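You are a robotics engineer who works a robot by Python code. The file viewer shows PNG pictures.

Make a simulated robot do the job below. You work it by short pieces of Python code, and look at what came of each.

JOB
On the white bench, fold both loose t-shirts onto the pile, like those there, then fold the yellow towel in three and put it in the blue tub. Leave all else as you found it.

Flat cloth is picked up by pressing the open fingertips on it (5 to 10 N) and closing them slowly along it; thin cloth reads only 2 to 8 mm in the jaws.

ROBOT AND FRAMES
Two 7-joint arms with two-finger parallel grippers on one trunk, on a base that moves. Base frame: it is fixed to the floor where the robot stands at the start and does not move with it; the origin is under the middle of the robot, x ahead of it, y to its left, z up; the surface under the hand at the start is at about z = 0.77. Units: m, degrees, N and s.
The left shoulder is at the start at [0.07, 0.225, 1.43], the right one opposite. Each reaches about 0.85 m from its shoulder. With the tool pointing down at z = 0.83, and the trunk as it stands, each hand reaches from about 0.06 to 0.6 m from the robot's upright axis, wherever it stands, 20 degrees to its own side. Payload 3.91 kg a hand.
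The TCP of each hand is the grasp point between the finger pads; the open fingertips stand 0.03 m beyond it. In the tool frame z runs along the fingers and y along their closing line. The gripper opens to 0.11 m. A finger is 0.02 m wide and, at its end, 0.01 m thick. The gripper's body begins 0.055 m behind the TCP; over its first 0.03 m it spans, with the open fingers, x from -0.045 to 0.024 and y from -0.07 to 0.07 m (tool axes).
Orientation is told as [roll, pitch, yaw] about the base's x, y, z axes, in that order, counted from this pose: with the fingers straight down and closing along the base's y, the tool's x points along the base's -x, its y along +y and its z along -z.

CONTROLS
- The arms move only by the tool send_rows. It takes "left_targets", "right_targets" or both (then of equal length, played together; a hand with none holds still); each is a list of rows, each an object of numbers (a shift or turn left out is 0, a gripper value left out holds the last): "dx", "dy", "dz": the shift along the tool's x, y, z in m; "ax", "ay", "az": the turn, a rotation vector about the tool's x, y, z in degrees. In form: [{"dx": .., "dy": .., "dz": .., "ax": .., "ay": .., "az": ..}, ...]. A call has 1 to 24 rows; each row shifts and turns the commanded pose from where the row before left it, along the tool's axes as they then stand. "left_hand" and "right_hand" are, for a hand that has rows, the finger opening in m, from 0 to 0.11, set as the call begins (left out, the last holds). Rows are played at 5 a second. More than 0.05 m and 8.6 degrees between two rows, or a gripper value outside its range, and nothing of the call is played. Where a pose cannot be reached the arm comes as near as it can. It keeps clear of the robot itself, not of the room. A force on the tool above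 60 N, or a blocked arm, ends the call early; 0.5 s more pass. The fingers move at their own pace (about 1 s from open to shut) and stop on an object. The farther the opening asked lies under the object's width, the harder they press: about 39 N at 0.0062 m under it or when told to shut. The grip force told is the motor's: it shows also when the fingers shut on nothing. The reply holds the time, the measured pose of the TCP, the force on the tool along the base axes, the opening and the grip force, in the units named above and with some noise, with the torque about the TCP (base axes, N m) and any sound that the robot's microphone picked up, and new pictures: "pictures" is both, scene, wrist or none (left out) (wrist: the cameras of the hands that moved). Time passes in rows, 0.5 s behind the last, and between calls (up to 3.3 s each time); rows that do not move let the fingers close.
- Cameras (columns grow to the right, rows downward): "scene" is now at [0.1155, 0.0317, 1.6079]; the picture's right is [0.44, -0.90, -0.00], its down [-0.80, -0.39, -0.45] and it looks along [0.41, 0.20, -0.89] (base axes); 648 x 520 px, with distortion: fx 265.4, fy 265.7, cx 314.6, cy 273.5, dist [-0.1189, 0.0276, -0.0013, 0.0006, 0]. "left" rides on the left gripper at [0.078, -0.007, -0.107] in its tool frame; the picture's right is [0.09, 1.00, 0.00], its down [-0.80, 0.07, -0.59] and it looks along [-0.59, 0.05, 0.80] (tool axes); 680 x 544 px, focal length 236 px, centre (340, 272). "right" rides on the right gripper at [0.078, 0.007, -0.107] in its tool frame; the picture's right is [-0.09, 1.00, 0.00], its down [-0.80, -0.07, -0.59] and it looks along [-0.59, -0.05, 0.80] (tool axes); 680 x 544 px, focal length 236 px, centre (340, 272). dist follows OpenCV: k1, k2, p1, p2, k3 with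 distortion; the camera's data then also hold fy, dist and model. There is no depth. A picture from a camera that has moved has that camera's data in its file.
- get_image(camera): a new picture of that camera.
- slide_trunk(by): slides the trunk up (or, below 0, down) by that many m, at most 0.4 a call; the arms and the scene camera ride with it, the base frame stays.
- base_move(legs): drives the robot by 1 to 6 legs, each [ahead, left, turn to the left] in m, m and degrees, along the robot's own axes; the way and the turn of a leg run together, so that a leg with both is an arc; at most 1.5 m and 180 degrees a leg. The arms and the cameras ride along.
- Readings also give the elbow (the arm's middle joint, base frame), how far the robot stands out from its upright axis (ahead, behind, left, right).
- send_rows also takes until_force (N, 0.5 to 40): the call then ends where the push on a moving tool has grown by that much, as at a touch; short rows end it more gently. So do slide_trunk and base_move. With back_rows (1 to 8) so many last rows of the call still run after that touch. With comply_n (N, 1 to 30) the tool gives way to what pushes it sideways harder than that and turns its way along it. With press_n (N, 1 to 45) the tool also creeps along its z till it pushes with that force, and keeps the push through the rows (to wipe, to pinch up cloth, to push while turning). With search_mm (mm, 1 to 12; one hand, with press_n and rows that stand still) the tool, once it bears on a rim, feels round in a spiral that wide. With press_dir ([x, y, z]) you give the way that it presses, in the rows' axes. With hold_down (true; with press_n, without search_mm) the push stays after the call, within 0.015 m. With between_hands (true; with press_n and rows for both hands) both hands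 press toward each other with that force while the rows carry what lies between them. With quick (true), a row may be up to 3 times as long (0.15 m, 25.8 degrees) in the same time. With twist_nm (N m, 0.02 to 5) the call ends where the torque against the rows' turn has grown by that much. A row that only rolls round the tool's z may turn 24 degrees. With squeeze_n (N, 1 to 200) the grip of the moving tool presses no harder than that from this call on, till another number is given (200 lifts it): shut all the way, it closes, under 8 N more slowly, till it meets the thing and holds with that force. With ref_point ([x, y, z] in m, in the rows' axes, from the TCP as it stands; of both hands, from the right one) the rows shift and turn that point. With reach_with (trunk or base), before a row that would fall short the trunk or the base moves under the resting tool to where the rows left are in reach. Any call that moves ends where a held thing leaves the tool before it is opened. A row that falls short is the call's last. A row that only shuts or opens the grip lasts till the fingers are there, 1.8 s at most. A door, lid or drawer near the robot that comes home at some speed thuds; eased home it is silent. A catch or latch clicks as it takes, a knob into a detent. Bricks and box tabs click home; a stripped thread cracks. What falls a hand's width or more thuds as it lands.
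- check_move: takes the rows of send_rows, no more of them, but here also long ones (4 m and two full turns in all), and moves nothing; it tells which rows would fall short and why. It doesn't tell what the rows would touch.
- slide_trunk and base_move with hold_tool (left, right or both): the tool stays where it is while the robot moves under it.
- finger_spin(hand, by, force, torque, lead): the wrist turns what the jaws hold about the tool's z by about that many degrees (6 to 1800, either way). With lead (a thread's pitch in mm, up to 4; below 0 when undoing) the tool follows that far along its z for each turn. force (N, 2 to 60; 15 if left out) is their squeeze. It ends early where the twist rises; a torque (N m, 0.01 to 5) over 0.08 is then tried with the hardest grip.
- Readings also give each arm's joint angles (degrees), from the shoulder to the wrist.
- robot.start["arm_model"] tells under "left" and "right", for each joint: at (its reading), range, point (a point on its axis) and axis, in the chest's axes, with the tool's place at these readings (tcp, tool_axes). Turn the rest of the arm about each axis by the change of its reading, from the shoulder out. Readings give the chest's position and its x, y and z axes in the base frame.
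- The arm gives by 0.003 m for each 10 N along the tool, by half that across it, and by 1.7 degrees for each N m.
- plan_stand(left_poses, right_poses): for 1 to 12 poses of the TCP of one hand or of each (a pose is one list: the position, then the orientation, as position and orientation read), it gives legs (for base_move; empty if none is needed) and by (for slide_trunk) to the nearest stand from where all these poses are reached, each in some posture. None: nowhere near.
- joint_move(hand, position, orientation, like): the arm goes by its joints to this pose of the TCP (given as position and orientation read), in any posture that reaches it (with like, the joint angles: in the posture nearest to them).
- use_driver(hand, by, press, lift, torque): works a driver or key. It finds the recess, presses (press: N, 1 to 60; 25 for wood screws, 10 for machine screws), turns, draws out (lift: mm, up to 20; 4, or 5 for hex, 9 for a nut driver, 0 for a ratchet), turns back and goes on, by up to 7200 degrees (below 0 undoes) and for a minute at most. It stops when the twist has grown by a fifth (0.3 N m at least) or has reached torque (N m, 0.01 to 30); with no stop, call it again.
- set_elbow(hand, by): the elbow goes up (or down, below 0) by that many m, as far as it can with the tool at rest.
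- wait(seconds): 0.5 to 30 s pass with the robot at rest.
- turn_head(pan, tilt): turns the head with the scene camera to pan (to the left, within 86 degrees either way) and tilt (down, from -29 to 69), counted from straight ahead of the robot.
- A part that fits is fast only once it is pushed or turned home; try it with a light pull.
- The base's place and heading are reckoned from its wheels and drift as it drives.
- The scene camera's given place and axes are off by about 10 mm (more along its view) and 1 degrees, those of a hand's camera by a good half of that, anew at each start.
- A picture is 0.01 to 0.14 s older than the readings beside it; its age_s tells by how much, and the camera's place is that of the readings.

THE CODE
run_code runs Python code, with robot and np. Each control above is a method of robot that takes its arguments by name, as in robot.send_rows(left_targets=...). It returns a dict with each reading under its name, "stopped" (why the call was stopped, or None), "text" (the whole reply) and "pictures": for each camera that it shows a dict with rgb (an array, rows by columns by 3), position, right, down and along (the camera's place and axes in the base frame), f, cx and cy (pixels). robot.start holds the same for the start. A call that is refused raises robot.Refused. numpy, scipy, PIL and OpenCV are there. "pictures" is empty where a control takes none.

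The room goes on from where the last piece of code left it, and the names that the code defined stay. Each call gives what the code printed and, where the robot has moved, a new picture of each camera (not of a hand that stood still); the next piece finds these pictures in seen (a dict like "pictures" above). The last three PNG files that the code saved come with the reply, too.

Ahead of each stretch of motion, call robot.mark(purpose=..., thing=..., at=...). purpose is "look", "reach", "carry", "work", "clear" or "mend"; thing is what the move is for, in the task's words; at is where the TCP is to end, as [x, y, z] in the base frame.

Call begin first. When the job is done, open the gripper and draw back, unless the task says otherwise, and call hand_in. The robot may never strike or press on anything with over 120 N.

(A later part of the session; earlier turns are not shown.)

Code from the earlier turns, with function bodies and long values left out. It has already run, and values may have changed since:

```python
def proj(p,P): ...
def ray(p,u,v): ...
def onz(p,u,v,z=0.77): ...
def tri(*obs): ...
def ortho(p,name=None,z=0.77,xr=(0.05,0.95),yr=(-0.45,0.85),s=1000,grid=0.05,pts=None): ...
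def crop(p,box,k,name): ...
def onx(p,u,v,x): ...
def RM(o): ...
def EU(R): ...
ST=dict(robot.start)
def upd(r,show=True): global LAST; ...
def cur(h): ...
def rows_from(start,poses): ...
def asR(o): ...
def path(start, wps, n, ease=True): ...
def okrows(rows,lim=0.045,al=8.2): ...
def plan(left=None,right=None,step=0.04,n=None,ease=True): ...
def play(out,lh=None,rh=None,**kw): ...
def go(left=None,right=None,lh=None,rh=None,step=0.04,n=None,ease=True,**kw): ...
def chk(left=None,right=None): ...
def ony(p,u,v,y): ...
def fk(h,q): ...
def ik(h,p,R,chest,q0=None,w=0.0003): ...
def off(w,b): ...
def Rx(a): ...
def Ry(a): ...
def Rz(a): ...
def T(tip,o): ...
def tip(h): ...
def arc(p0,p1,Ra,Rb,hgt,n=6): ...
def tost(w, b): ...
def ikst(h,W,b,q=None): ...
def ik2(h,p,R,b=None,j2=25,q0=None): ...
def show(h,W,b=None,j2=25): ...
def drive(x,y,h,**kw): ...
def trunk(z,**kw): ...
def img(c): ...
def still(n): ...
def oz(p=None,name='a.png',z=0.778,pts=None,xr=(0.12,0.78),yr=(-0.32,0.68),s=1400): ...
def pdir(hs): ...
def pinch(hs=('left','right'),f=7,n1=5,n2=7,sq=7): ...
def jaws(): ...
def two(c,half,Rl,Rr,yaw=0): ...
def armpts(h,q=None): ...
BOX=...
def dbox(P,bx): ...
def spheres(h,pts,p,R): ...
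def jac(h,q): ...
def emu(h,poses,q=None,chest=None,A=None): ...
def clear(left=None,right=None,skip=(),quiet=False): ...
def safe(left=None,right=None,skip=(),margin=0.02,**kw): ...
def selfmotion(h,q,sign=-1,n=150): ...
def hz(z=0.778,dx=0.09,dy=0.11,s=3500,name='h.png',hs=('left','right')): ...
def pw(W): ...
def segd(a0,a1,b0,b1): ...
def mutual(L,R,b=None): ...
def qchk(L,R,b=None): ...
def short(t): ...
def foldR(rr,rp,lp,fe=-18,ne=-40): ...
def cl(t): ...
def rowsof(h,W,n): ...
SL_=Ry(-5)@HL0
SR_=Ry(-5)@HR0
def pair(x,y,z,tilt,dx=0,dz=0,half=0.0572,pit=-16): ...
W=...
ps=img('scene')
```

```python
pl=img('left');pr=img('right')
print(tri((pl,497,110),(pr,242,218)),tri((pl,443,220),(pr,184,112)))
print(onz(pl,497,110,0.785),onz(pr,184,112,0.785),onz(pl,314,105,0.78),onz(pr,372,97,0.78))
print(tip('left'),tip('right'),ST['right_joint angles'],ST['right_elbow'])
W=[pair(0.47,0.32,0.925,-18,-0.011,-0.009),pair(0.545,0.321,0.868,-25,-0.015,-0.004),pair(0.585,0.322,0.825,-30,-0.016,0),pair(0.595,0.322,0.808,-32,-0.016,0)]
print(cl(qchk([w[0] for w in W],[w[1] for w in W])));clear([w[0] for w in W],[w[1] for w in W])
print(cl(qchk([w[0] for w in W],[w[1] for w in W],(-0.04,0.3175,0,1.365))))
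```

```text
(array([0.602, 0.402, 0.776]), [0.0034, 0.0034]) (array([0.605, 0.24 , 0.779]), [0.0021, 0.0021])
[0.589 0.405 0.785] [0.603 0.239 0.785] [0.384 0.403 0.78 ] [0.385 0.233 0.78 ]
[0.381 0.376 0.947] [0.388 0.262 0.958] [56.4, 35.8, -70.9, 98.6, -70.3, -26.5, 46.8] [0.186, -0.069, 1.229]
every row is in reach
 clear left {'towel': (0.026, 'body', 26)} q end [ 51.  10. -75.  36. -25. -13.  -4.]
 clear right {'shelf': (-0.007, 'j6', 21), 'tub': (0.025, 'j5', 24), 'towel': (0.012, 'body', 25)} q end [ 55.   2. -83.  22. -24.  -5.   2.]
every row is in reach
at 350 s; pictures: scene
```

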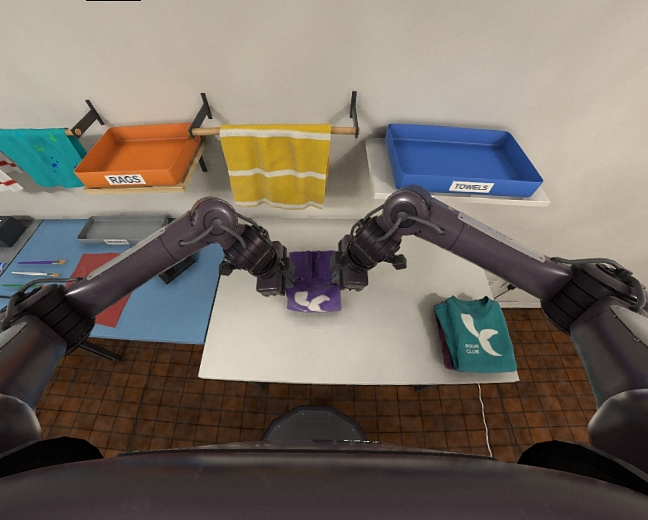

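```python
def pair2(x,y,z,tilt,dx=0,dz=0,pl_=-16,pr_=-16,half=0.0572):
    return T([x+dx/2,y+half,z+dz/2],Ry(tilt)@RM([0,pl_,-90])),T([x-dx/2,y-half,z-dz/2],Ry(tilt)@RM([0,pr_,90]))
W=[pair2(0.455,0.32,0.922,-21,-0.011,-0.009,-17,-12),pair2(0.525,0.321,0.87,-29,-0.014,-0.004,-18,-8),pair2(0.572,0.321,0.829,-34,-0.014,0,-18,-6),pair2(0.59,0.321,0.81,-35,-0.014,0,-18,-6)]
Lw=[w[0] for w in W];Rw=[w[1] for w in W]
print(cl(qchk(Lw,Rw)));clear(Lw,Rw)
E=emu('right',path(cur('right'),Rw,12,False))
for q,pts in E:print(q.round(0),pts[4],pts[5],round(dbox(pts[4],BOX['shelf'])-0.07,3),round(dbox(pts[5],BOX['shelf'])-0.065,3))
```

```text
every row is in reach
 clear left {'towel': (0.039, 'body', 28), 'bench': (0.055, 'body', 29)} q end [ 48.  14. -75.  41. -21. -12.  -5.]
 clear right {'shelf': (0.02, 'j5', 28), 'towel': (0.029, 'body', 27)} q end [ 55.   4. -89.  32. -22. -21.   9.]
[ 57.  34. -72.  95. -67. -29.  43.] [0.367 0.165 1.219] [0.357 0.207 1.157] 0.109 0.102
[ 57.  33. -73.  91. -64. -31.  40.] [0.375 0.167 1.207] [0.368 0.211 1.147] 0.097 0.09
[ 57.  31. -75.  88. -59. -32.  36.] [0.382 0.169 1.194] [0.378 0.215 1.135] 0.085 0.08
[ 57.  30. -76.  84. -55. -33.  32.] [0.388 0.172 1.181] [0.388 0.219 1.122] 0.073 0.07
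[ 57.  28. -78.  80. -51. -34.  29.] [0.395 0.175 1.166] [0.399 0.223 1.108] 0.061 0.061
[ 57.  26. -79.  76. -46. -34.  25.] [0.402 0.178 1.149] [0.409 0.226 1.092] 0.051 0.052
[ 57.  23. -81.  71. -41. -34.  22.] [0.407 0.183 1.132] [0.419 0.23  1.075] 0.043 0.044
[ 57.  21. -83.  65. -37. -33.  19.] [0.413 0.187 1.115] [0.429 0.234 1.059] 0.037 0.037
[ 57.  18. -85.  59. -33. -31.  16.] [0.418 0.191 1.098] [0.439 0.236 1.042] 0.032 0.034
[ 56.  14. -86.  52. -28. -29.  14.] [0.424 0.196 1.08 ] [0.449 0.239 1.024] 0.027 0.035
[ 56.  10. -88.  44. -25. -26.  11.] [0.429 0.201 1.063] [0.459 0.241 1.006] 0.022 0.04
[ 55.   4. -88.  32. -22. -21.   9.] [0.436 0.207 1.046] [0.471 0.241 0.989] 0.02 0.046
at 350 s; pictures: scene
```

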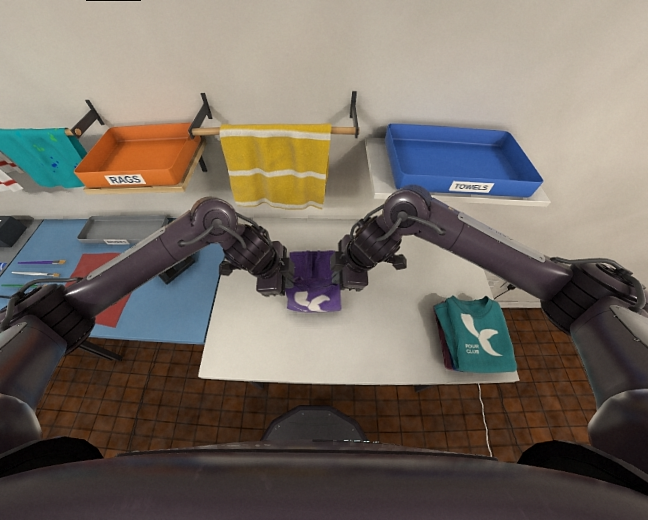

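```python
upd(robot.set_elbow(hand='right',by=-0.11))
drive(-0.045,0.3175,0)
print(tip('left'),tip('right'),ST['right_joint angles'],ST['right_elbow'])
W=[pair2(0.485,0.32,0.905,-23,-0.011,-0.009,-17,-12),pair2(0.535,0.321,0.864,-29,-0.014,-0.004,-18,-8),pair2(0.573,0.321,0.829,-33,-0.014,0,-18,-7),pair2(0.59,0.321,0.81,-34,-0.014,0,-18,-7)]
Lw=[w[0] for w in W];Rw=[w[1] for w in W]
print(cl(qchk(Lw,Rw)));clear(Lw,Rw)
B_=pair2(0.622,0.321,0.808,-36,-0.014,0,-18,-7);clear(Lw+[B_[0]],Rw+[B_[1]]);print(cl(qchk(Lw+[B_[0]],Rw+[B_[1]])))
```

```text
t=351.0 stop=None
  l p[0.375 0.385 0.975] o[ 12. -15. -93.] F[ 0.2 -2.2  0.1] gap 0.0031 gf 39
  r p[0.383 0.254 0.986] o[-12. -15.  93.] F[ 2.   1.  -0.5] gap 0.0029 gf 39
  right hand out of reach, approached as far as the arm can: row 1 | stops so far: 1
t=352.8 stop=None
  l p[0.428 0.385 0.975] o[ 12. -15. -93.] F[-1.5 -1.7 -1.2] gap 0.0031 gf 39
  r p[0.436 0.255 0.985] o[-12. -15.  94.] F[-1.7  1.4 -1. ] gap 0.0029 gf 39
  stops so far: 1
  base [-0.0473, 0.3173, -0.0] chest [-0.0399, 0.3176, 1.3644]
[0.434 0.377 0.946] [0.442 0.263 0.957] [38.2, 27.1, -44.9, 95.5, -83.9, -40.9, 38.2] [0.203, -0.032, 1.158]
every row is in reach
 clear left {'towel': (0.037, 'body', 27), 'bench': (0.057, 'body', 29)} q end [ 44.  23. -75.  60. -20. -21.  -2.]
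 clear right {'shelf': (0.02, 'j5', 29), 'tub': (0.056, 'j5', 23), 'towel': (0.027, 'body', 26)} q end [ 43.  15. -71.  56. -19. -35.  -6.]
 clear left {'towel': (0.016, 'body', 29), 'bench': (0.051, 'body', 29)} q end [ 46.  18. -75.  50. -18. -16.  -4.]
 clear right {'shelf': (0.005, 'j5', 29), 'tub': (0.05, 'j5', 29), 'towel': (0.01, 'body', 29), 'bench': (0.058, 'body', 29)} q end [ 46.  10. -71.  45. -17. -30.  -9.]
every row is in reach
at 354 s; pictures: scene, right, left
```

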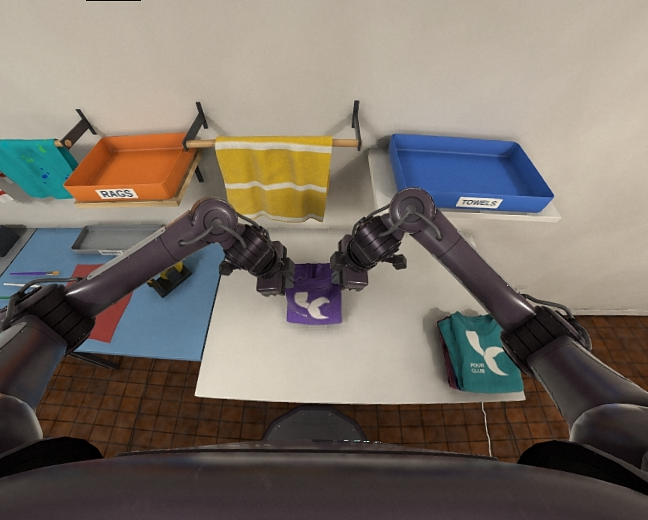

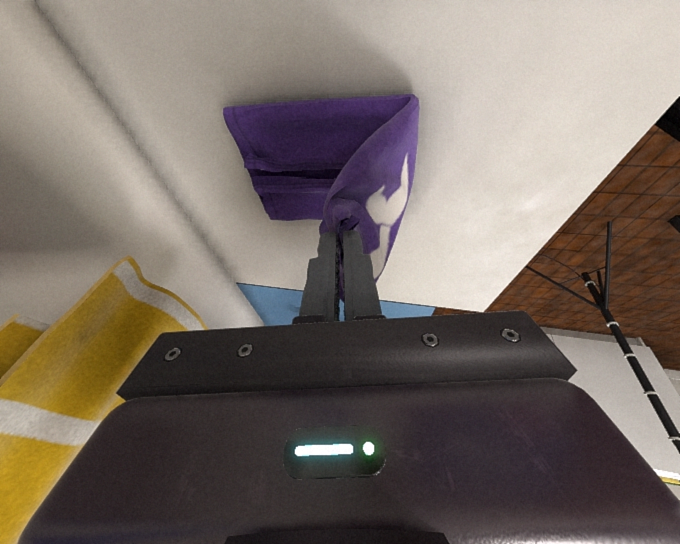

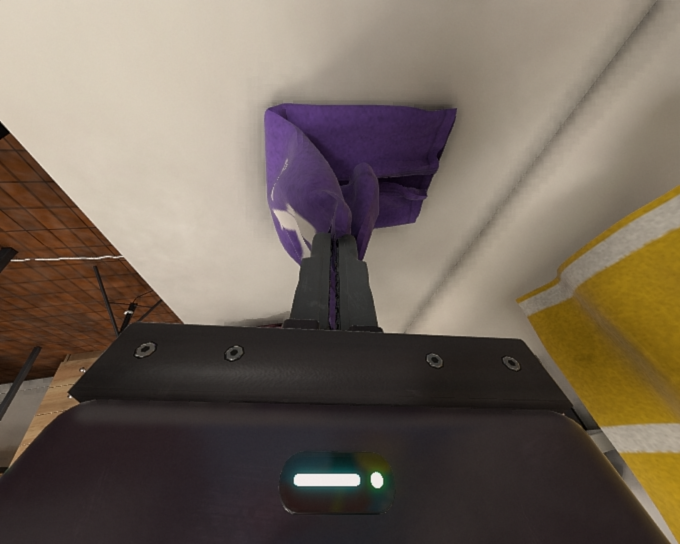

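```python
W=[pair2(0.485,0.32,0.905,-24,-0.011,-0.009,-18,-11),pair2(0.535,0.321,0.864,-31,-0.014,-0.004,-20,-6),pair2(0.572,0.321,0.831,-36,-0.014,0,-21,-3),pair2(0.589,0.321,0.812,-37,-0.014,0,-21,-3)]
Lw=[w[0] for w in W];Rw=[w[1] for w in W]
print(cl(qchk(Lw,Rw)));clear(Lw,Rw)
B_=pair2(0.62,0.321,0.81,-43,-0.014,0,-21,-3);clear(Lw+[B_[0]],Rw+[B_[1]]);print(cl(qchk(Lw+[B_[0]],Rw+[B_[1]])))
```

```text
every row is in reach
 clear left {'towel': (0.041, 'body', 28), 'bench': (0.051, 'body', 29)} q end [ 42.  25. -75.  62. -16. -17.  -4.]
 clear right {'shelf': (0.028, 'body', 7), 'tub': (0.058, 'j5', 1), 'towel': (0.031, 'body', 27)} q end [ 44.  15. -76.  57. -14. -40.  -4.]
 clear left {'towel': (0.032, 'body', 29), 'bench': (0.039, 'body', 29)} q end [ 42.  21. -76.  54.  -8. -12.  -9.]
 clear right {'shelf': (0.028, 'body', 6), 'tub': (0.058, 'j5', 1), 'towel': (0.03, 'body', 29), 'bench': (0.048, 'body', 29)} q end [ 45.  11. -80.  48.  -5. -35.  -7.]
every row is in reach
at 355 s; pictures: scene
```

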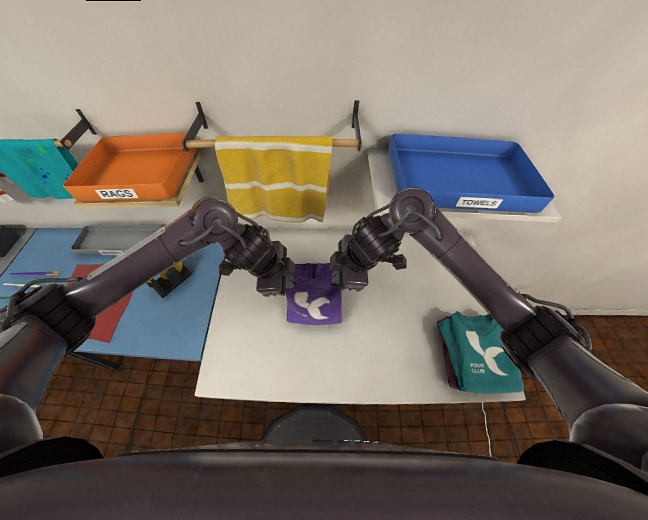

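```python
r=safe(Lw,Rw,n=12,lh=0.0,rh=0.0,squeeze_n=30)
print(ST['right_joint angles'],armpts('right')[3:6],tip('left'),tip('right'))
ps=img('scene');oz(ps,'a.png',xr=(0.25,0.75),yr=(0.05,0.6),s=2000,z=0.795);jaws()
```

```text
clear left {'towel': (0.041, 'body', 28), 'bench': (0.051, 'body', 29)} q end [ 42.  25. -75.  62. -16. -17.  -4.]
 clear right {'shelf': (0.028, 'body', 7), 'tub': (0.058, 'j5', 1), 'towel': (0.031, 'body', 27)} q end [ 44.  15. -76.  57. -14. -40.  -4.]
t=358.6 stop=None
  l p[0.564 0.389 0.836] o[  39.  -17. -103.] F[-0.5 -1.3  1.7] gap 0.0031 gf 39
  r p[0.577 0.262 0.837] o[-37.  -3.  92.] F[0.4 1.3 1.2] gap 0.0025 gf 39
  left joints allow a turn about the tool's z of: [220.0, -190.0] | right joints allow a turn about the tool's z of: [140.0, -240.0] | stops so far: 1
[43.6, 15.7, -76.1, 57.8, -14.0, -40.0, -3.9] [[0.232 0.029 1.155]
 [0.426 0.199 1.031]
 [0.461 0.25  0.989]] [0.581 0.378 0.813] [0.595 0.264 0.813]
at 359 s; pictures: scene, right, left, a.png, j.png
```

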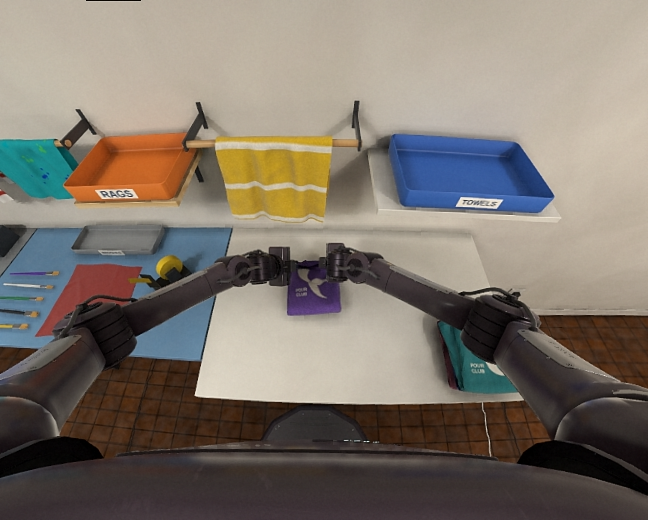

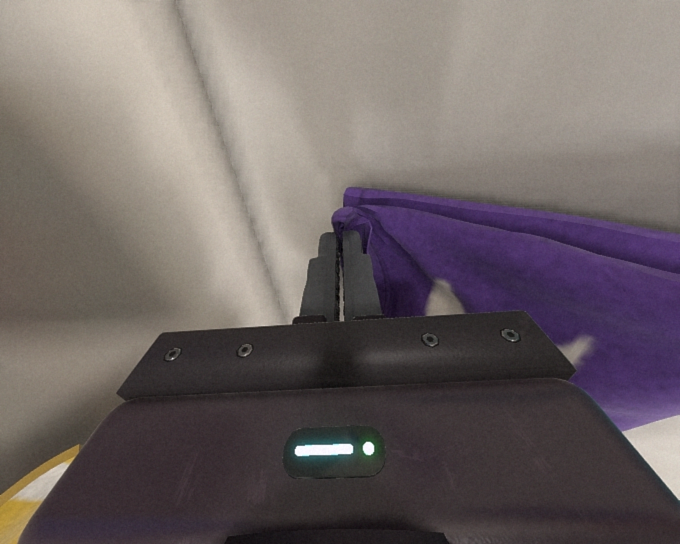

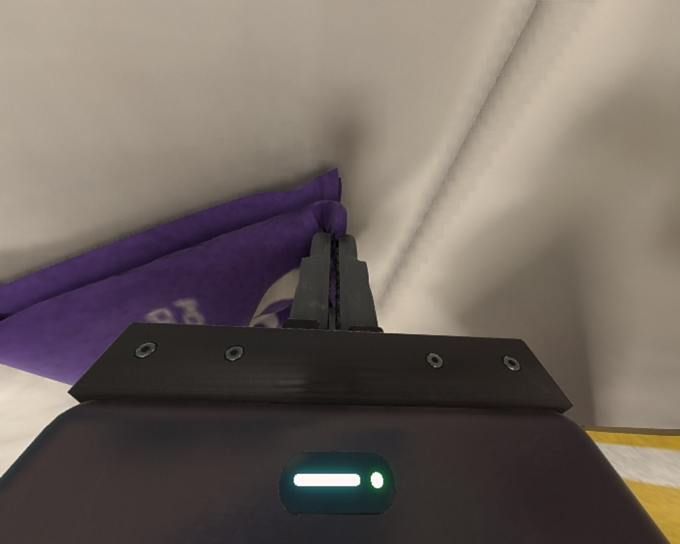

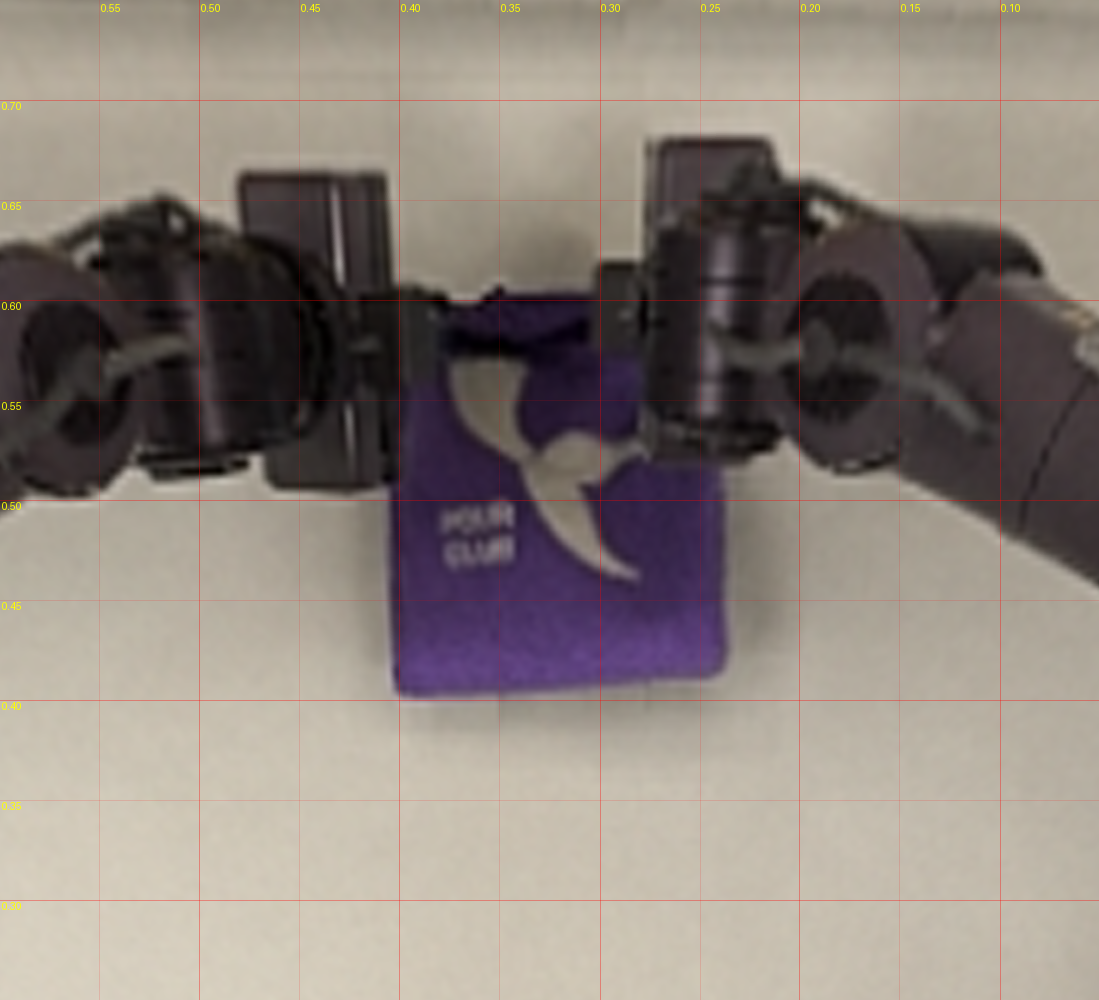

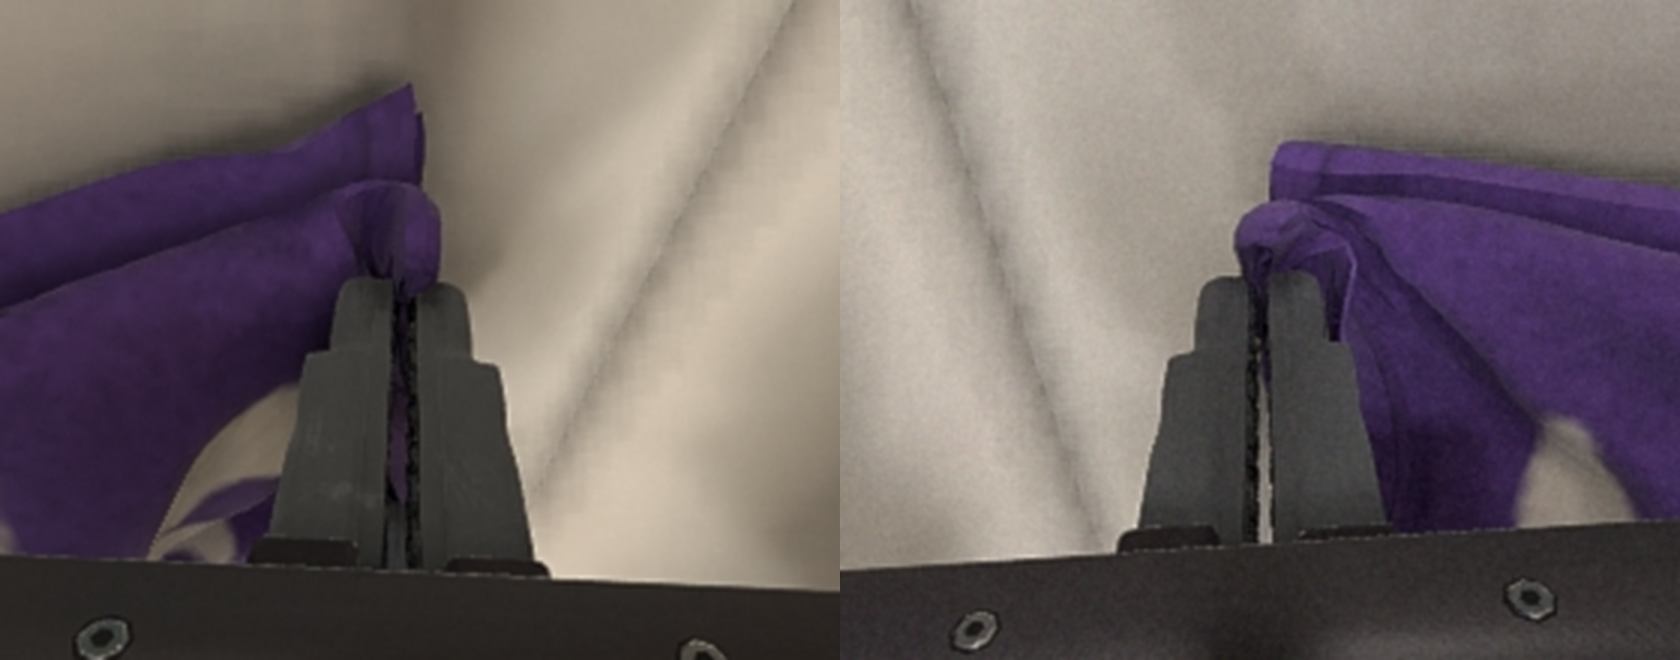

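```python
robot.mark(purpose='clear',thing='purple t-shirt shoulders',at=[0.58,0.321,0.875])
A_=pair2(0.593,0.321,0.813,-38,-0.014,0,-21,-3)
W=[pair2(0.622,0.321,0.812,-43,-0.014,0,-21,-3),pair2(0.625,0.321,0.826,-44,-0.012,0,-21,-3),pair2(0.595,0.321,0.852,-42,-0.008,0,-20,-4),pair2(0.51,0.321,0.872,-28,-0.006,0,-14,-8,0.06),pair2(0.428,0.321,0.835,-12,-0.006,0,-10,-10,0.06)]
Lw=[w[0] for w in W];Rw=[w[1] for w in W]
print(cl(qchk([A_[0]]+Lw,[A_[1]]+Rw)));c=clear([A_[0]]+Lw,[A_[1]]+Rw);print(c)
```

```text
every row is in reach
 clear left {'towel': (0.013, 'body', 6), 'bench': (0.041, 'body', 3)} q end [ 37.  30. -65.  86. -57. -41.  25.]
 clear right {'shelf': (0.028, 'j5', 6), 'towel': (0.004, 'body', 7), 'bench': (0.05, 'body', 3)} q end [ 31.  25. -55.  83. -59. -47.  18.]
0.004
at 359 s; pictures: scene
```

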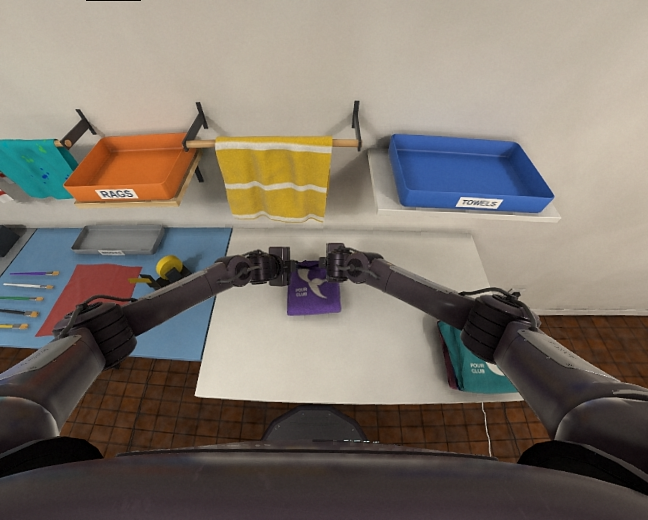

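```python
W=[pair2(0.618,0.321,0.812,-43,-0.010,0,-21,-3),pair2(0.618,0.321,0.826,-46,-0.008,0,-21,-3),pair2(0.588,0.321,0.85,-45,-0.006,0,-20,-4),pair2(0.51,0.321,0.868,-29,-0.006,0,-14,-8,0.06),pair2(0.428,0.321,0.835,-12,-0.006,0,-10,-10,0.06)]
Lw=[w[0] for w in W];Rw=[w[1] for w in W]
r=go([A_[0]],[A_[1]],n=3,lh=0.028,rh=0.028)
r=safe(Lw[:3],Rw[:3],n=7,lh=0.028,rh=0.028,margin=0.012)
robot.mark(purpose='reach',thing='folded purple t-shirt, its fold edge',at=[0.42,0.321,0.862])
r=safe(Lw[3:],Rw[3:],lh=0.052,rh=0.052,margin=0.012)
ps=img('scene');oz(ps,'a.png',xr=(0.25,0.75),yr=(0.05,0.6),s=2000,z=0.795);hz(z=0.79,dx=0.12,dy=0.11,s=3200)
```

```text
t=359.7 stop=None
  l p[0.568 0.39  0.834] o[  40.  -16. -103.] F[0.  0.3 1.3] gap 0.0281 gf 0
  r p[0.582 0.262 0.836] o[-38.  -2.  92.] F[-0.1  0.4  0.8] gap 0.0285 gf 0
  left joints allow a turn about the tool's z of: [220.0, -190.0] | right joints allow a turn about the tool's z of: [140.0, -240.0] | stops so far: 1
 clear left {'towel': (0.02, 'body', 23), 'bench': (0.041, 'body', 10)} q end [ 40.  29. -75.  71.  -7. -22.  -9.]
 clear right {'shelf': (0.034, 'j5', 1), 'towel': (0.015, 'body', 21), 'bench': (0.05, 'body', 9)} q end [ 44.  22. -81.  69.  -3. -44.  -6.]
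t=362.0 stop=None
  l p[0.565 0.389 0.87 ] o[  47.  -14. -104.] F[-0.5 -2.1  2.5] gap 0.0281 gf 0
  r p[0.569 0.262 0.872] o[-45.  -3.  93.] F[ 0.4  1.3 -0.1] gap 0.0285 gf 0
  left joints allow a turn about the tool's z of: [220.0, -190.0] | right joints allow a turn about the tool's z of: [160.0, -240.0] | stops so far: 1
 clear left {'towel': (0.032, 'body', 0)} q end [ 36.  29. -63.  85. -57. -42.  24.]
 clear right {'shelf': (0.051, 'j6', 6), 'towel': (0.036, 'body', 0)} q end [ 31.  25. -54.  83. -59. -47.  18.]
t=363.6 stop=None
  l p[0.419 0.386 0.864] o[ 12. -10. -92.] F[ 1.  -1.9 -0.6] gap 0.0521 gf 0
  r p[0.426 0.256 0.863] o[-12. -10.  92.] F[1.5 1.5 2.4] gap 0.0525 gf 0
  left joints allow a turn about the tool's z of: [250.0, -260.0] | right joints allow a turn about the tool's z of: [230.0, -250.0] | stops so far: 1
at 364 s; pictures: scene, right, left, a.png, h.png
```

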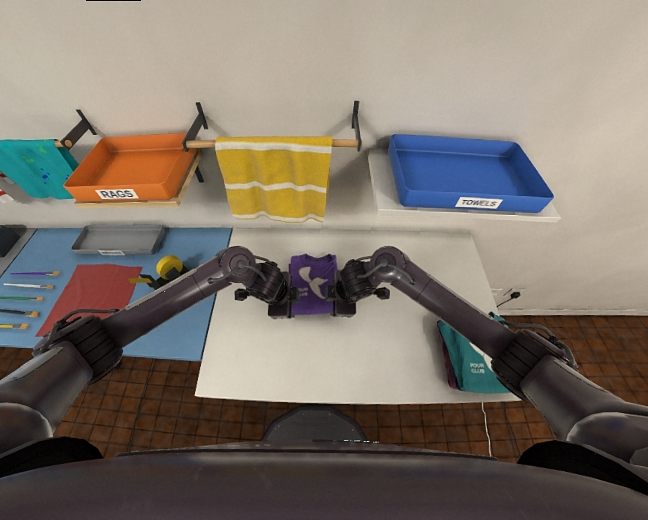

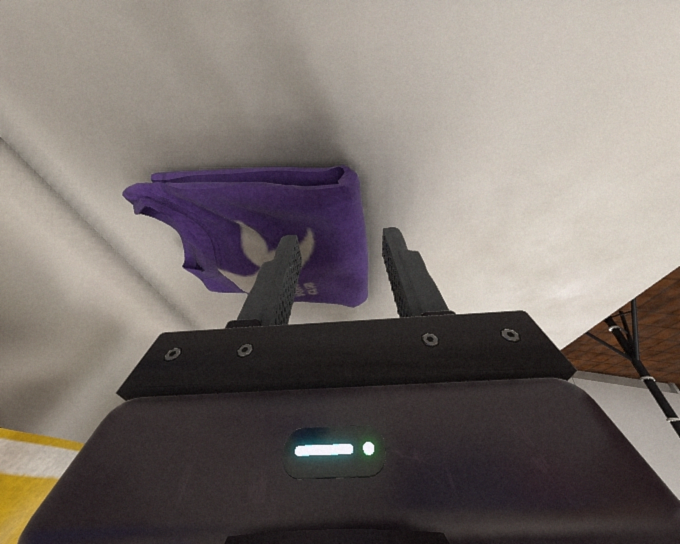

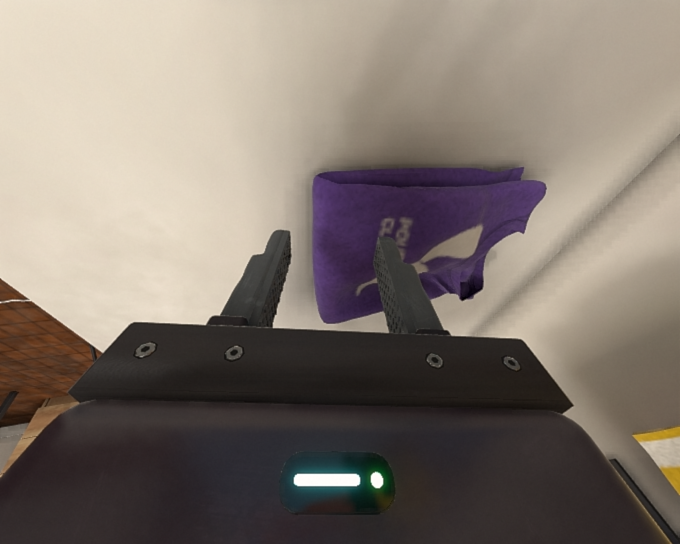

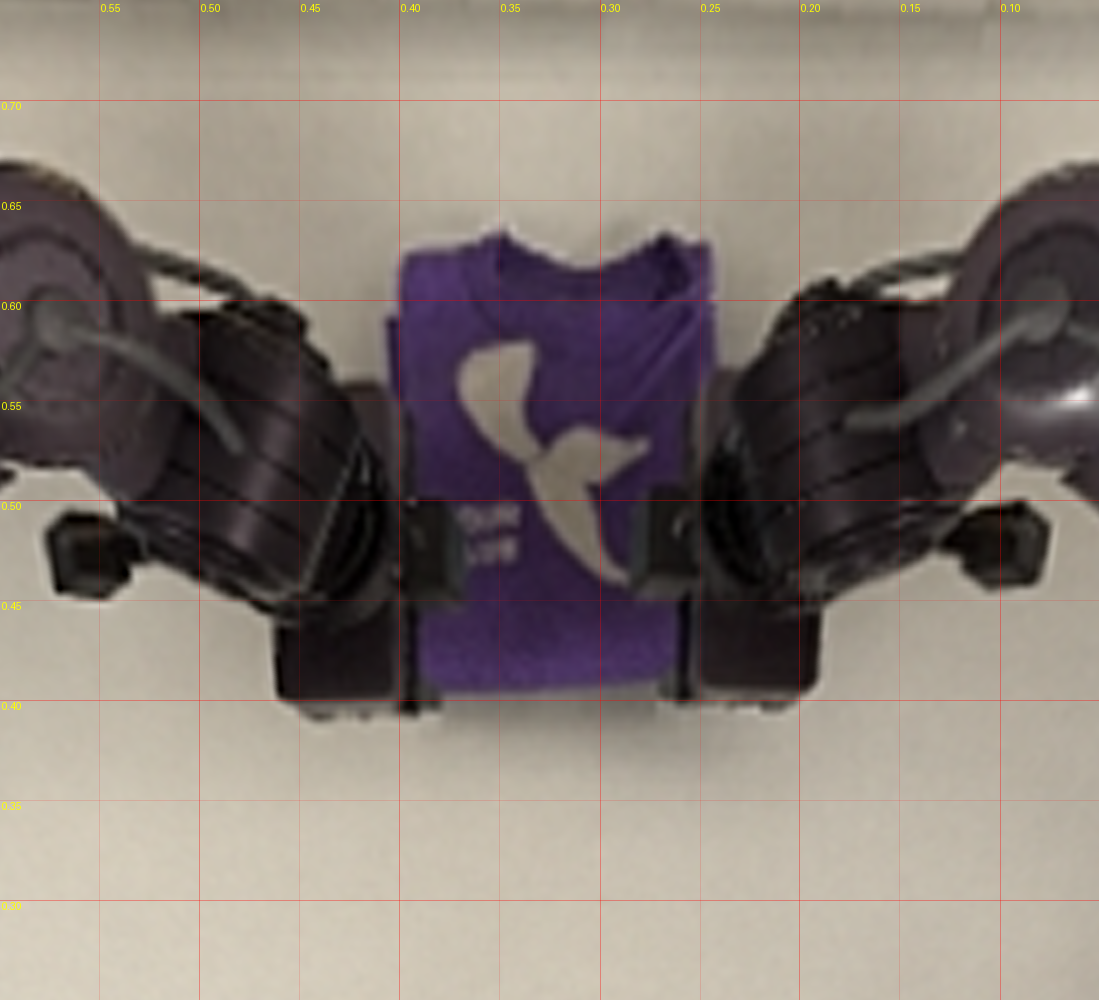

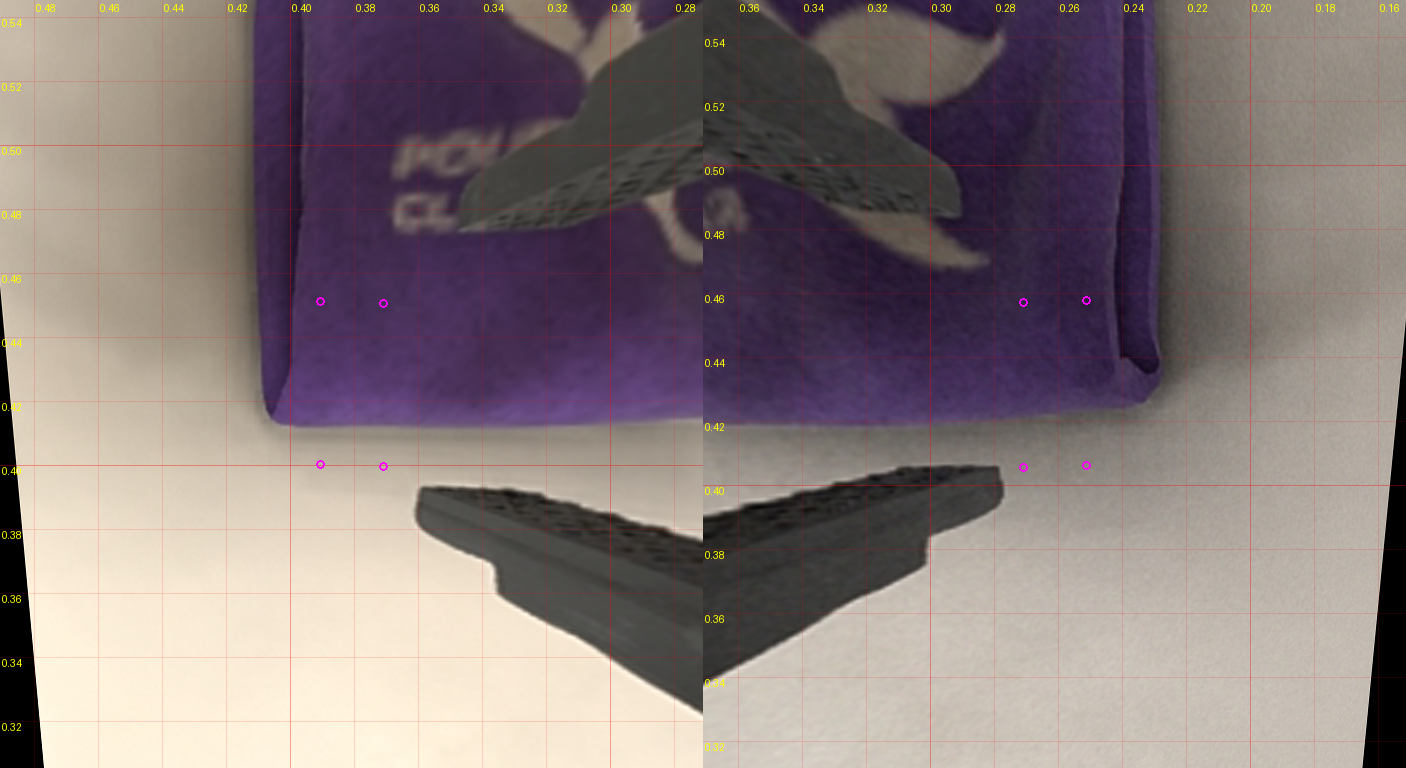

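```python
robot.mark(purpose='reach',thing='folded purple t-shirt, its fold edge',at=[0.431,0.32,0.812])
P0=pair2(0.437,0.32,0.785,-12,-0.009,0,-10,-10,0.061)
r=safe([P0[0]],[P0[1]],n=5,lh=0.052,rh=0.052)
pinch(sq=7.5,n2=8)
jaws()
```

```text
clear left {} q end [ 36.  26. -67.  75. -47. -38.  16.]
 clear right {'shelf': (0.056, 'j5', 11)} q end [ 32.  23. -59.  73. -48. -42.   9.]
t=365.0 stop=None
  l p[0.427 0.386 0.814] o[ 12. -10. -92.] F[-0.5 -1.   1.5] gap 0.0521 gf 0
  r p[0.436 0.254 0.814] o[-12. -10.  92.] F[ 0.6 -0.2  2.1] gap 0.0525 gf 0
  left joints allow a turn about the tool's z of: [240.0, -220.0] | right joints allow a turn about the tool's z of: [190.0, -240.0] | stops so far: 1
t=366.5 stop=None
  l p[0.427 0.386 0.808] o[ 12. -10. -92.] F[ 1.  -1.3  3.2] gap 0.0520 gf 0
  r p[0.436 0.254 0.809] o[-12. -10.  92.] F[ 0.3 -0.1  2.4] gap 0.0525 gf 0
  left joints allow a turn about the tool's z of: [240.0, -220.0] | right joints allow a turn about the tool's z of: [190.0, -240.0] | stops so far: 1
  tips [array([0.433, 0.381, 0.779]), array([0.442, 0.259, 0.78 ])]
t=371.4 stop=None
  l p[0.428 0.386 0.805] o[ 12. -10. -92.] F[-1.5 -2.6  6.7] gap 0.0120 gf 6
  r p[0.438 0.254 0.806] o[-12. -10.  92.] F[-0.4 -0.5  7. ] gap 0.0175 gf 5
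  left joints allow a turn about the tool's z of: [240.0, -210.0] | right joints allow a turn about the tool's z of: [180.0, -240.0] | stops so far: 1
  tips [array([0.435, 0.381, 0.776]), array([0.445, 0.259, 0.777])]
at 371 s; pictures: scene, right, left, j.png
```

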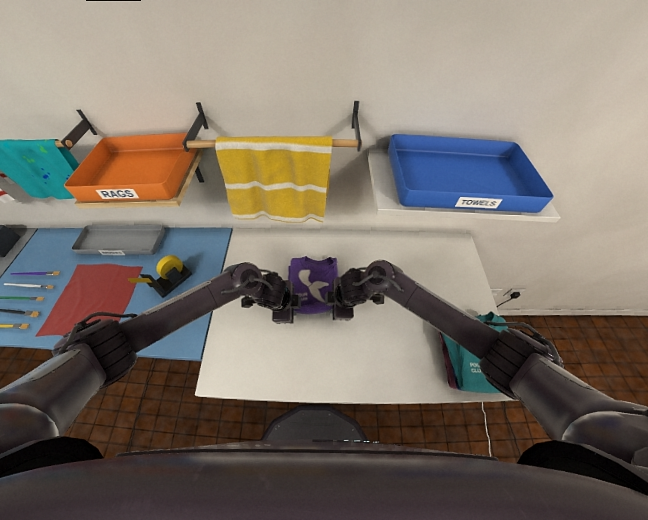

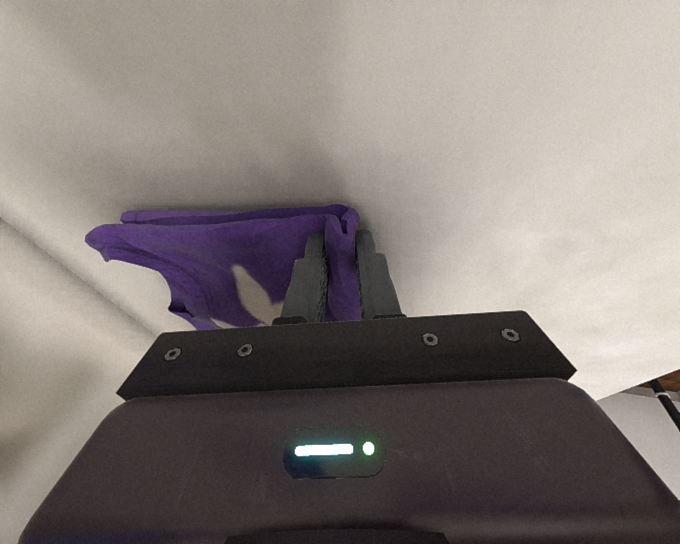

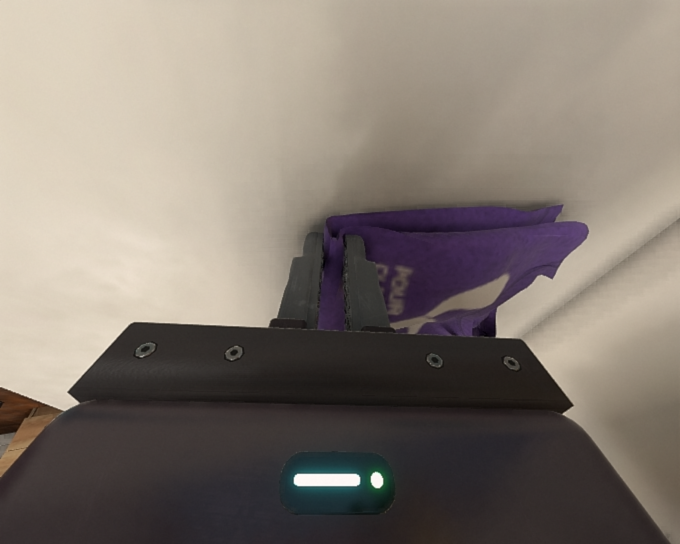

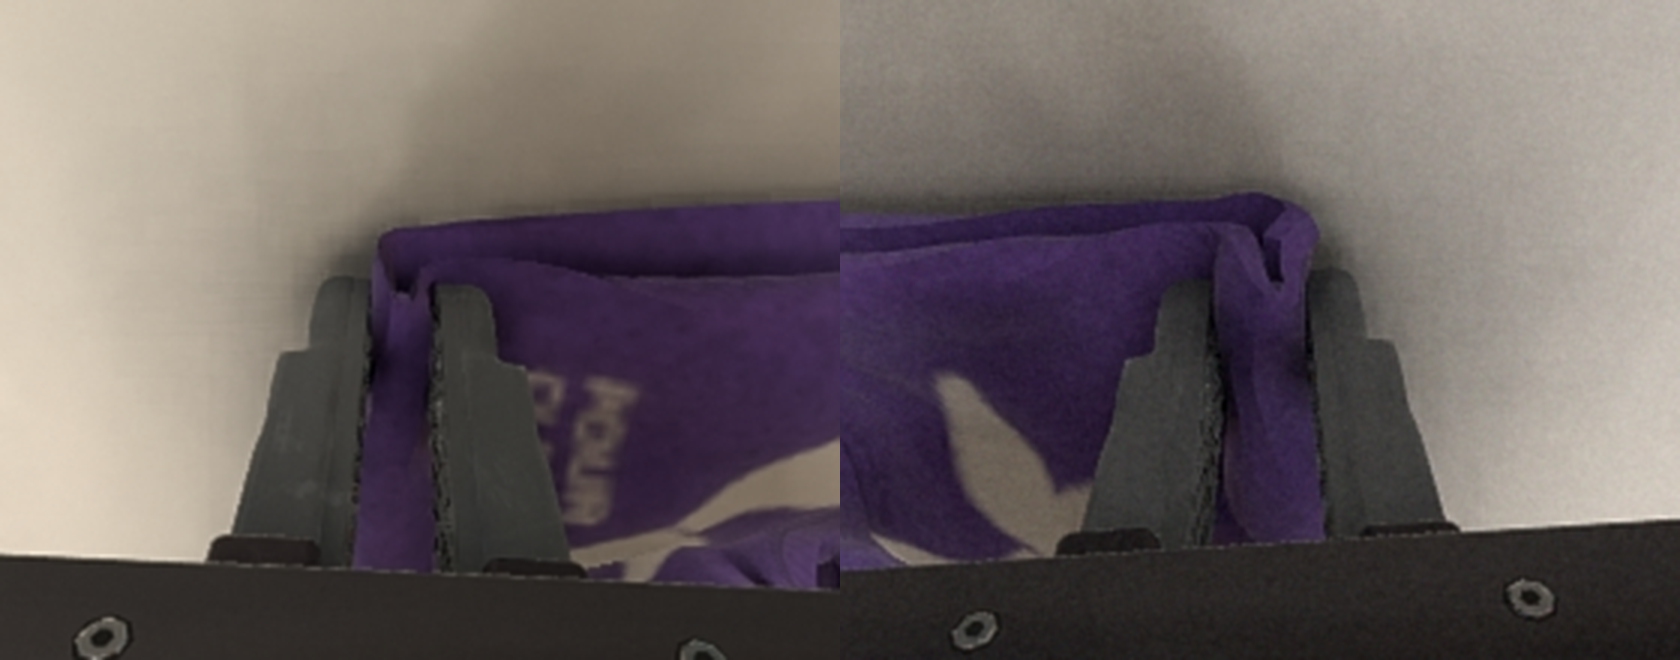

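```python
upd(robot.send_rows(left_targets=still(3),right_targets=still(3),left_hand=0.0,right_hand=0.0,squeeze_n=28,press_n=5,press_dir=pdir(('left','right'))))
robot.mark(purpose='carry',thing='folded purple t-shirt to the pile',at=[0.185,-0.143,0.89])
W=[pair2(0.438,0.32,0.84,-17,-0.006,0,-10,-10,0.0615),pair2(0.44,0.32,0.93,-25,-0.002,0,-10,-10,0.062),pair2(0.44,0.32,1.015,-32,0,0,-10,-10,0.0625)]
r=safe([w[0] for w in W],[w[1] for w in W],n=12,lh=0.0,rh=0.0,squeeze_n=28)
ps=img('scene');crop(ps,(200,150,440,340),5,'s.png')
```

```text
t=372.9 stop=None
  l p[0.429 0.386 0.808] o[ 12. -10. -92.] F[-2.4 -2.1  7.6] gap 0.0069 gf 28
  r p[0.439 0.254 0.808] o[-13. -10.  92.] F[ 0.9 -1.6  7.9] gap 0.0079 gf 21
  left joints allow a turn about the tool's z of: [240.0, -210.0] | right joints allow a turn about the tool's z of: [190.0, -240.0] | stops so far: 1
 clear left {} q end [ 41.  37. -54. 116. -73. -56.  43.]
 clear right {'shelf': (0.059, 'body', 23)} q end [ 33.  31. -45. 114. -78. -61.  39.]
t=375.9 stop=None
  l p[0.424 0.388 1.036] o[ 32.  -8. -95.] F[-1.2 -0.5  0.3] gap 0.0064 gf 26
  r p[0.426 0.253 1.036] o[-32.  -8.  96.] F[ 0.3  0.6 -1.7] gap 0.0074 gf 22
  left joints allow a turn about the tool's z of: [260.0, -310.0] | right joints allow a turn about the tool's z of: [310.0, -260.0] | stops so far: 1
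at 376 s; pictures: scene, right, left, s.png
```

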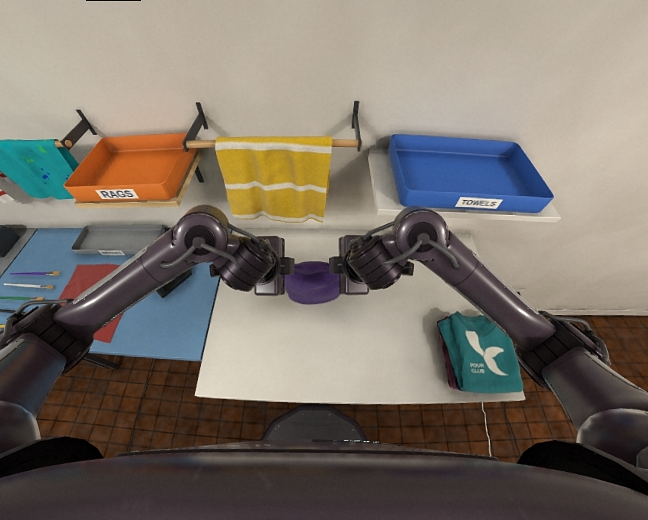

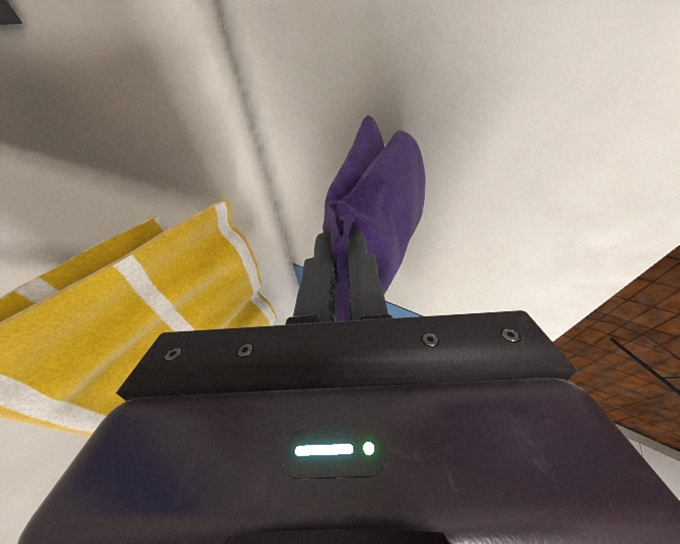

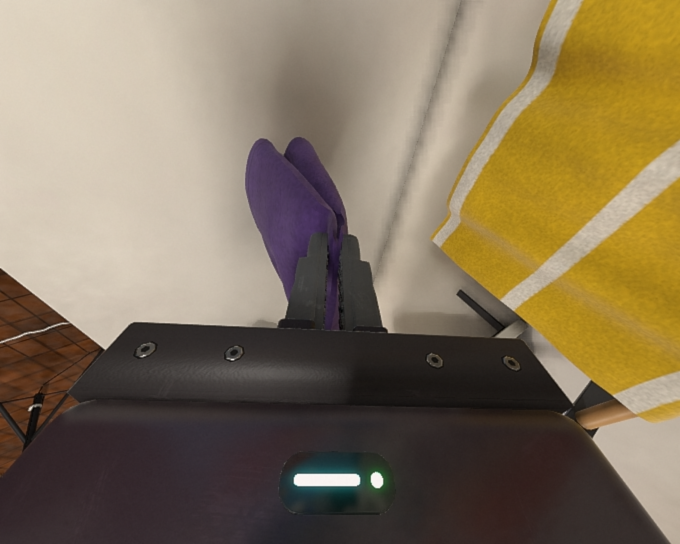

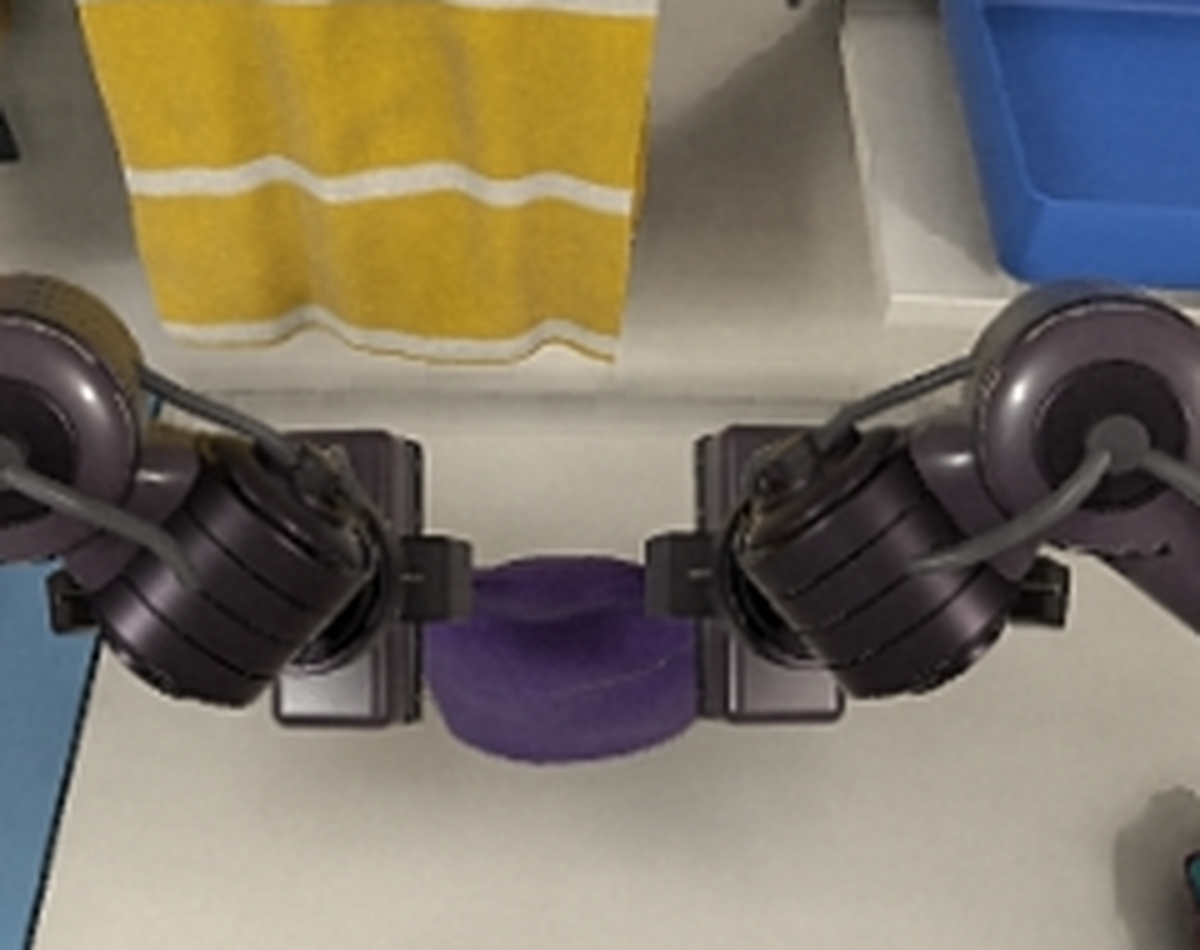

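```python
pl=img('left');pr=img('right')
print('hem L',ony(pl,262,139,0.395),'collar L',ony(pl,299,138,0.395),'hem R',ony(pr,402,131,0.245),'collar R',ony(pr,369,116,0.245))
trunk(1.418)
drive(-0.19,-0.128,0)
print(tip('left'),tip('right'))
ps=img('scene');oz(ps,'a.png',xr=(0.05,0.55),yr=(-0.4,0.1),s=2200,z=0.84)
```

```text
hem L [0.443 0.395 0.845] collar L [0.481 0.395 0.852] hem R [0.468 0.245 0.825] collar R [0.531 0.245 0.778]
t=378.6 stop=None
  l p[0.424 0.388 1.088] o[ 32.  -8. -95.] F[-0.6 -0.4  0.7] gap 0.0064 gf 26
  r p[0.426 0.252 1.088] o[-32.  -8.  96.] F[-0.7  2.  -1. ] gap 0.0074 gf 23
  stops so far: 1
  chest [-0.0418, 0.3175, 1.4176]
t=382.1 stop=None
  l p[ 0.28  -0.061  1.089] o[ 32.  -8. -96.] F[-0.3 -1.1  1.4] gap 0.0064 gf 26
  r p[ 0.281 -0.197  1.089] o[-32.  -8.  95.] F[ 0.2  1.3 -0.2] gap 0.0074 gf 23
  stops so far: 1
  base [-0.187, -0.128, -0.4] chest [-0.1864, -0.1284, 1.4176]
[ 0.296 -0.067  1.064] [ 0.296 -0.192  1.064]
at 383 s; pictures: scene, right, left, a.png
```

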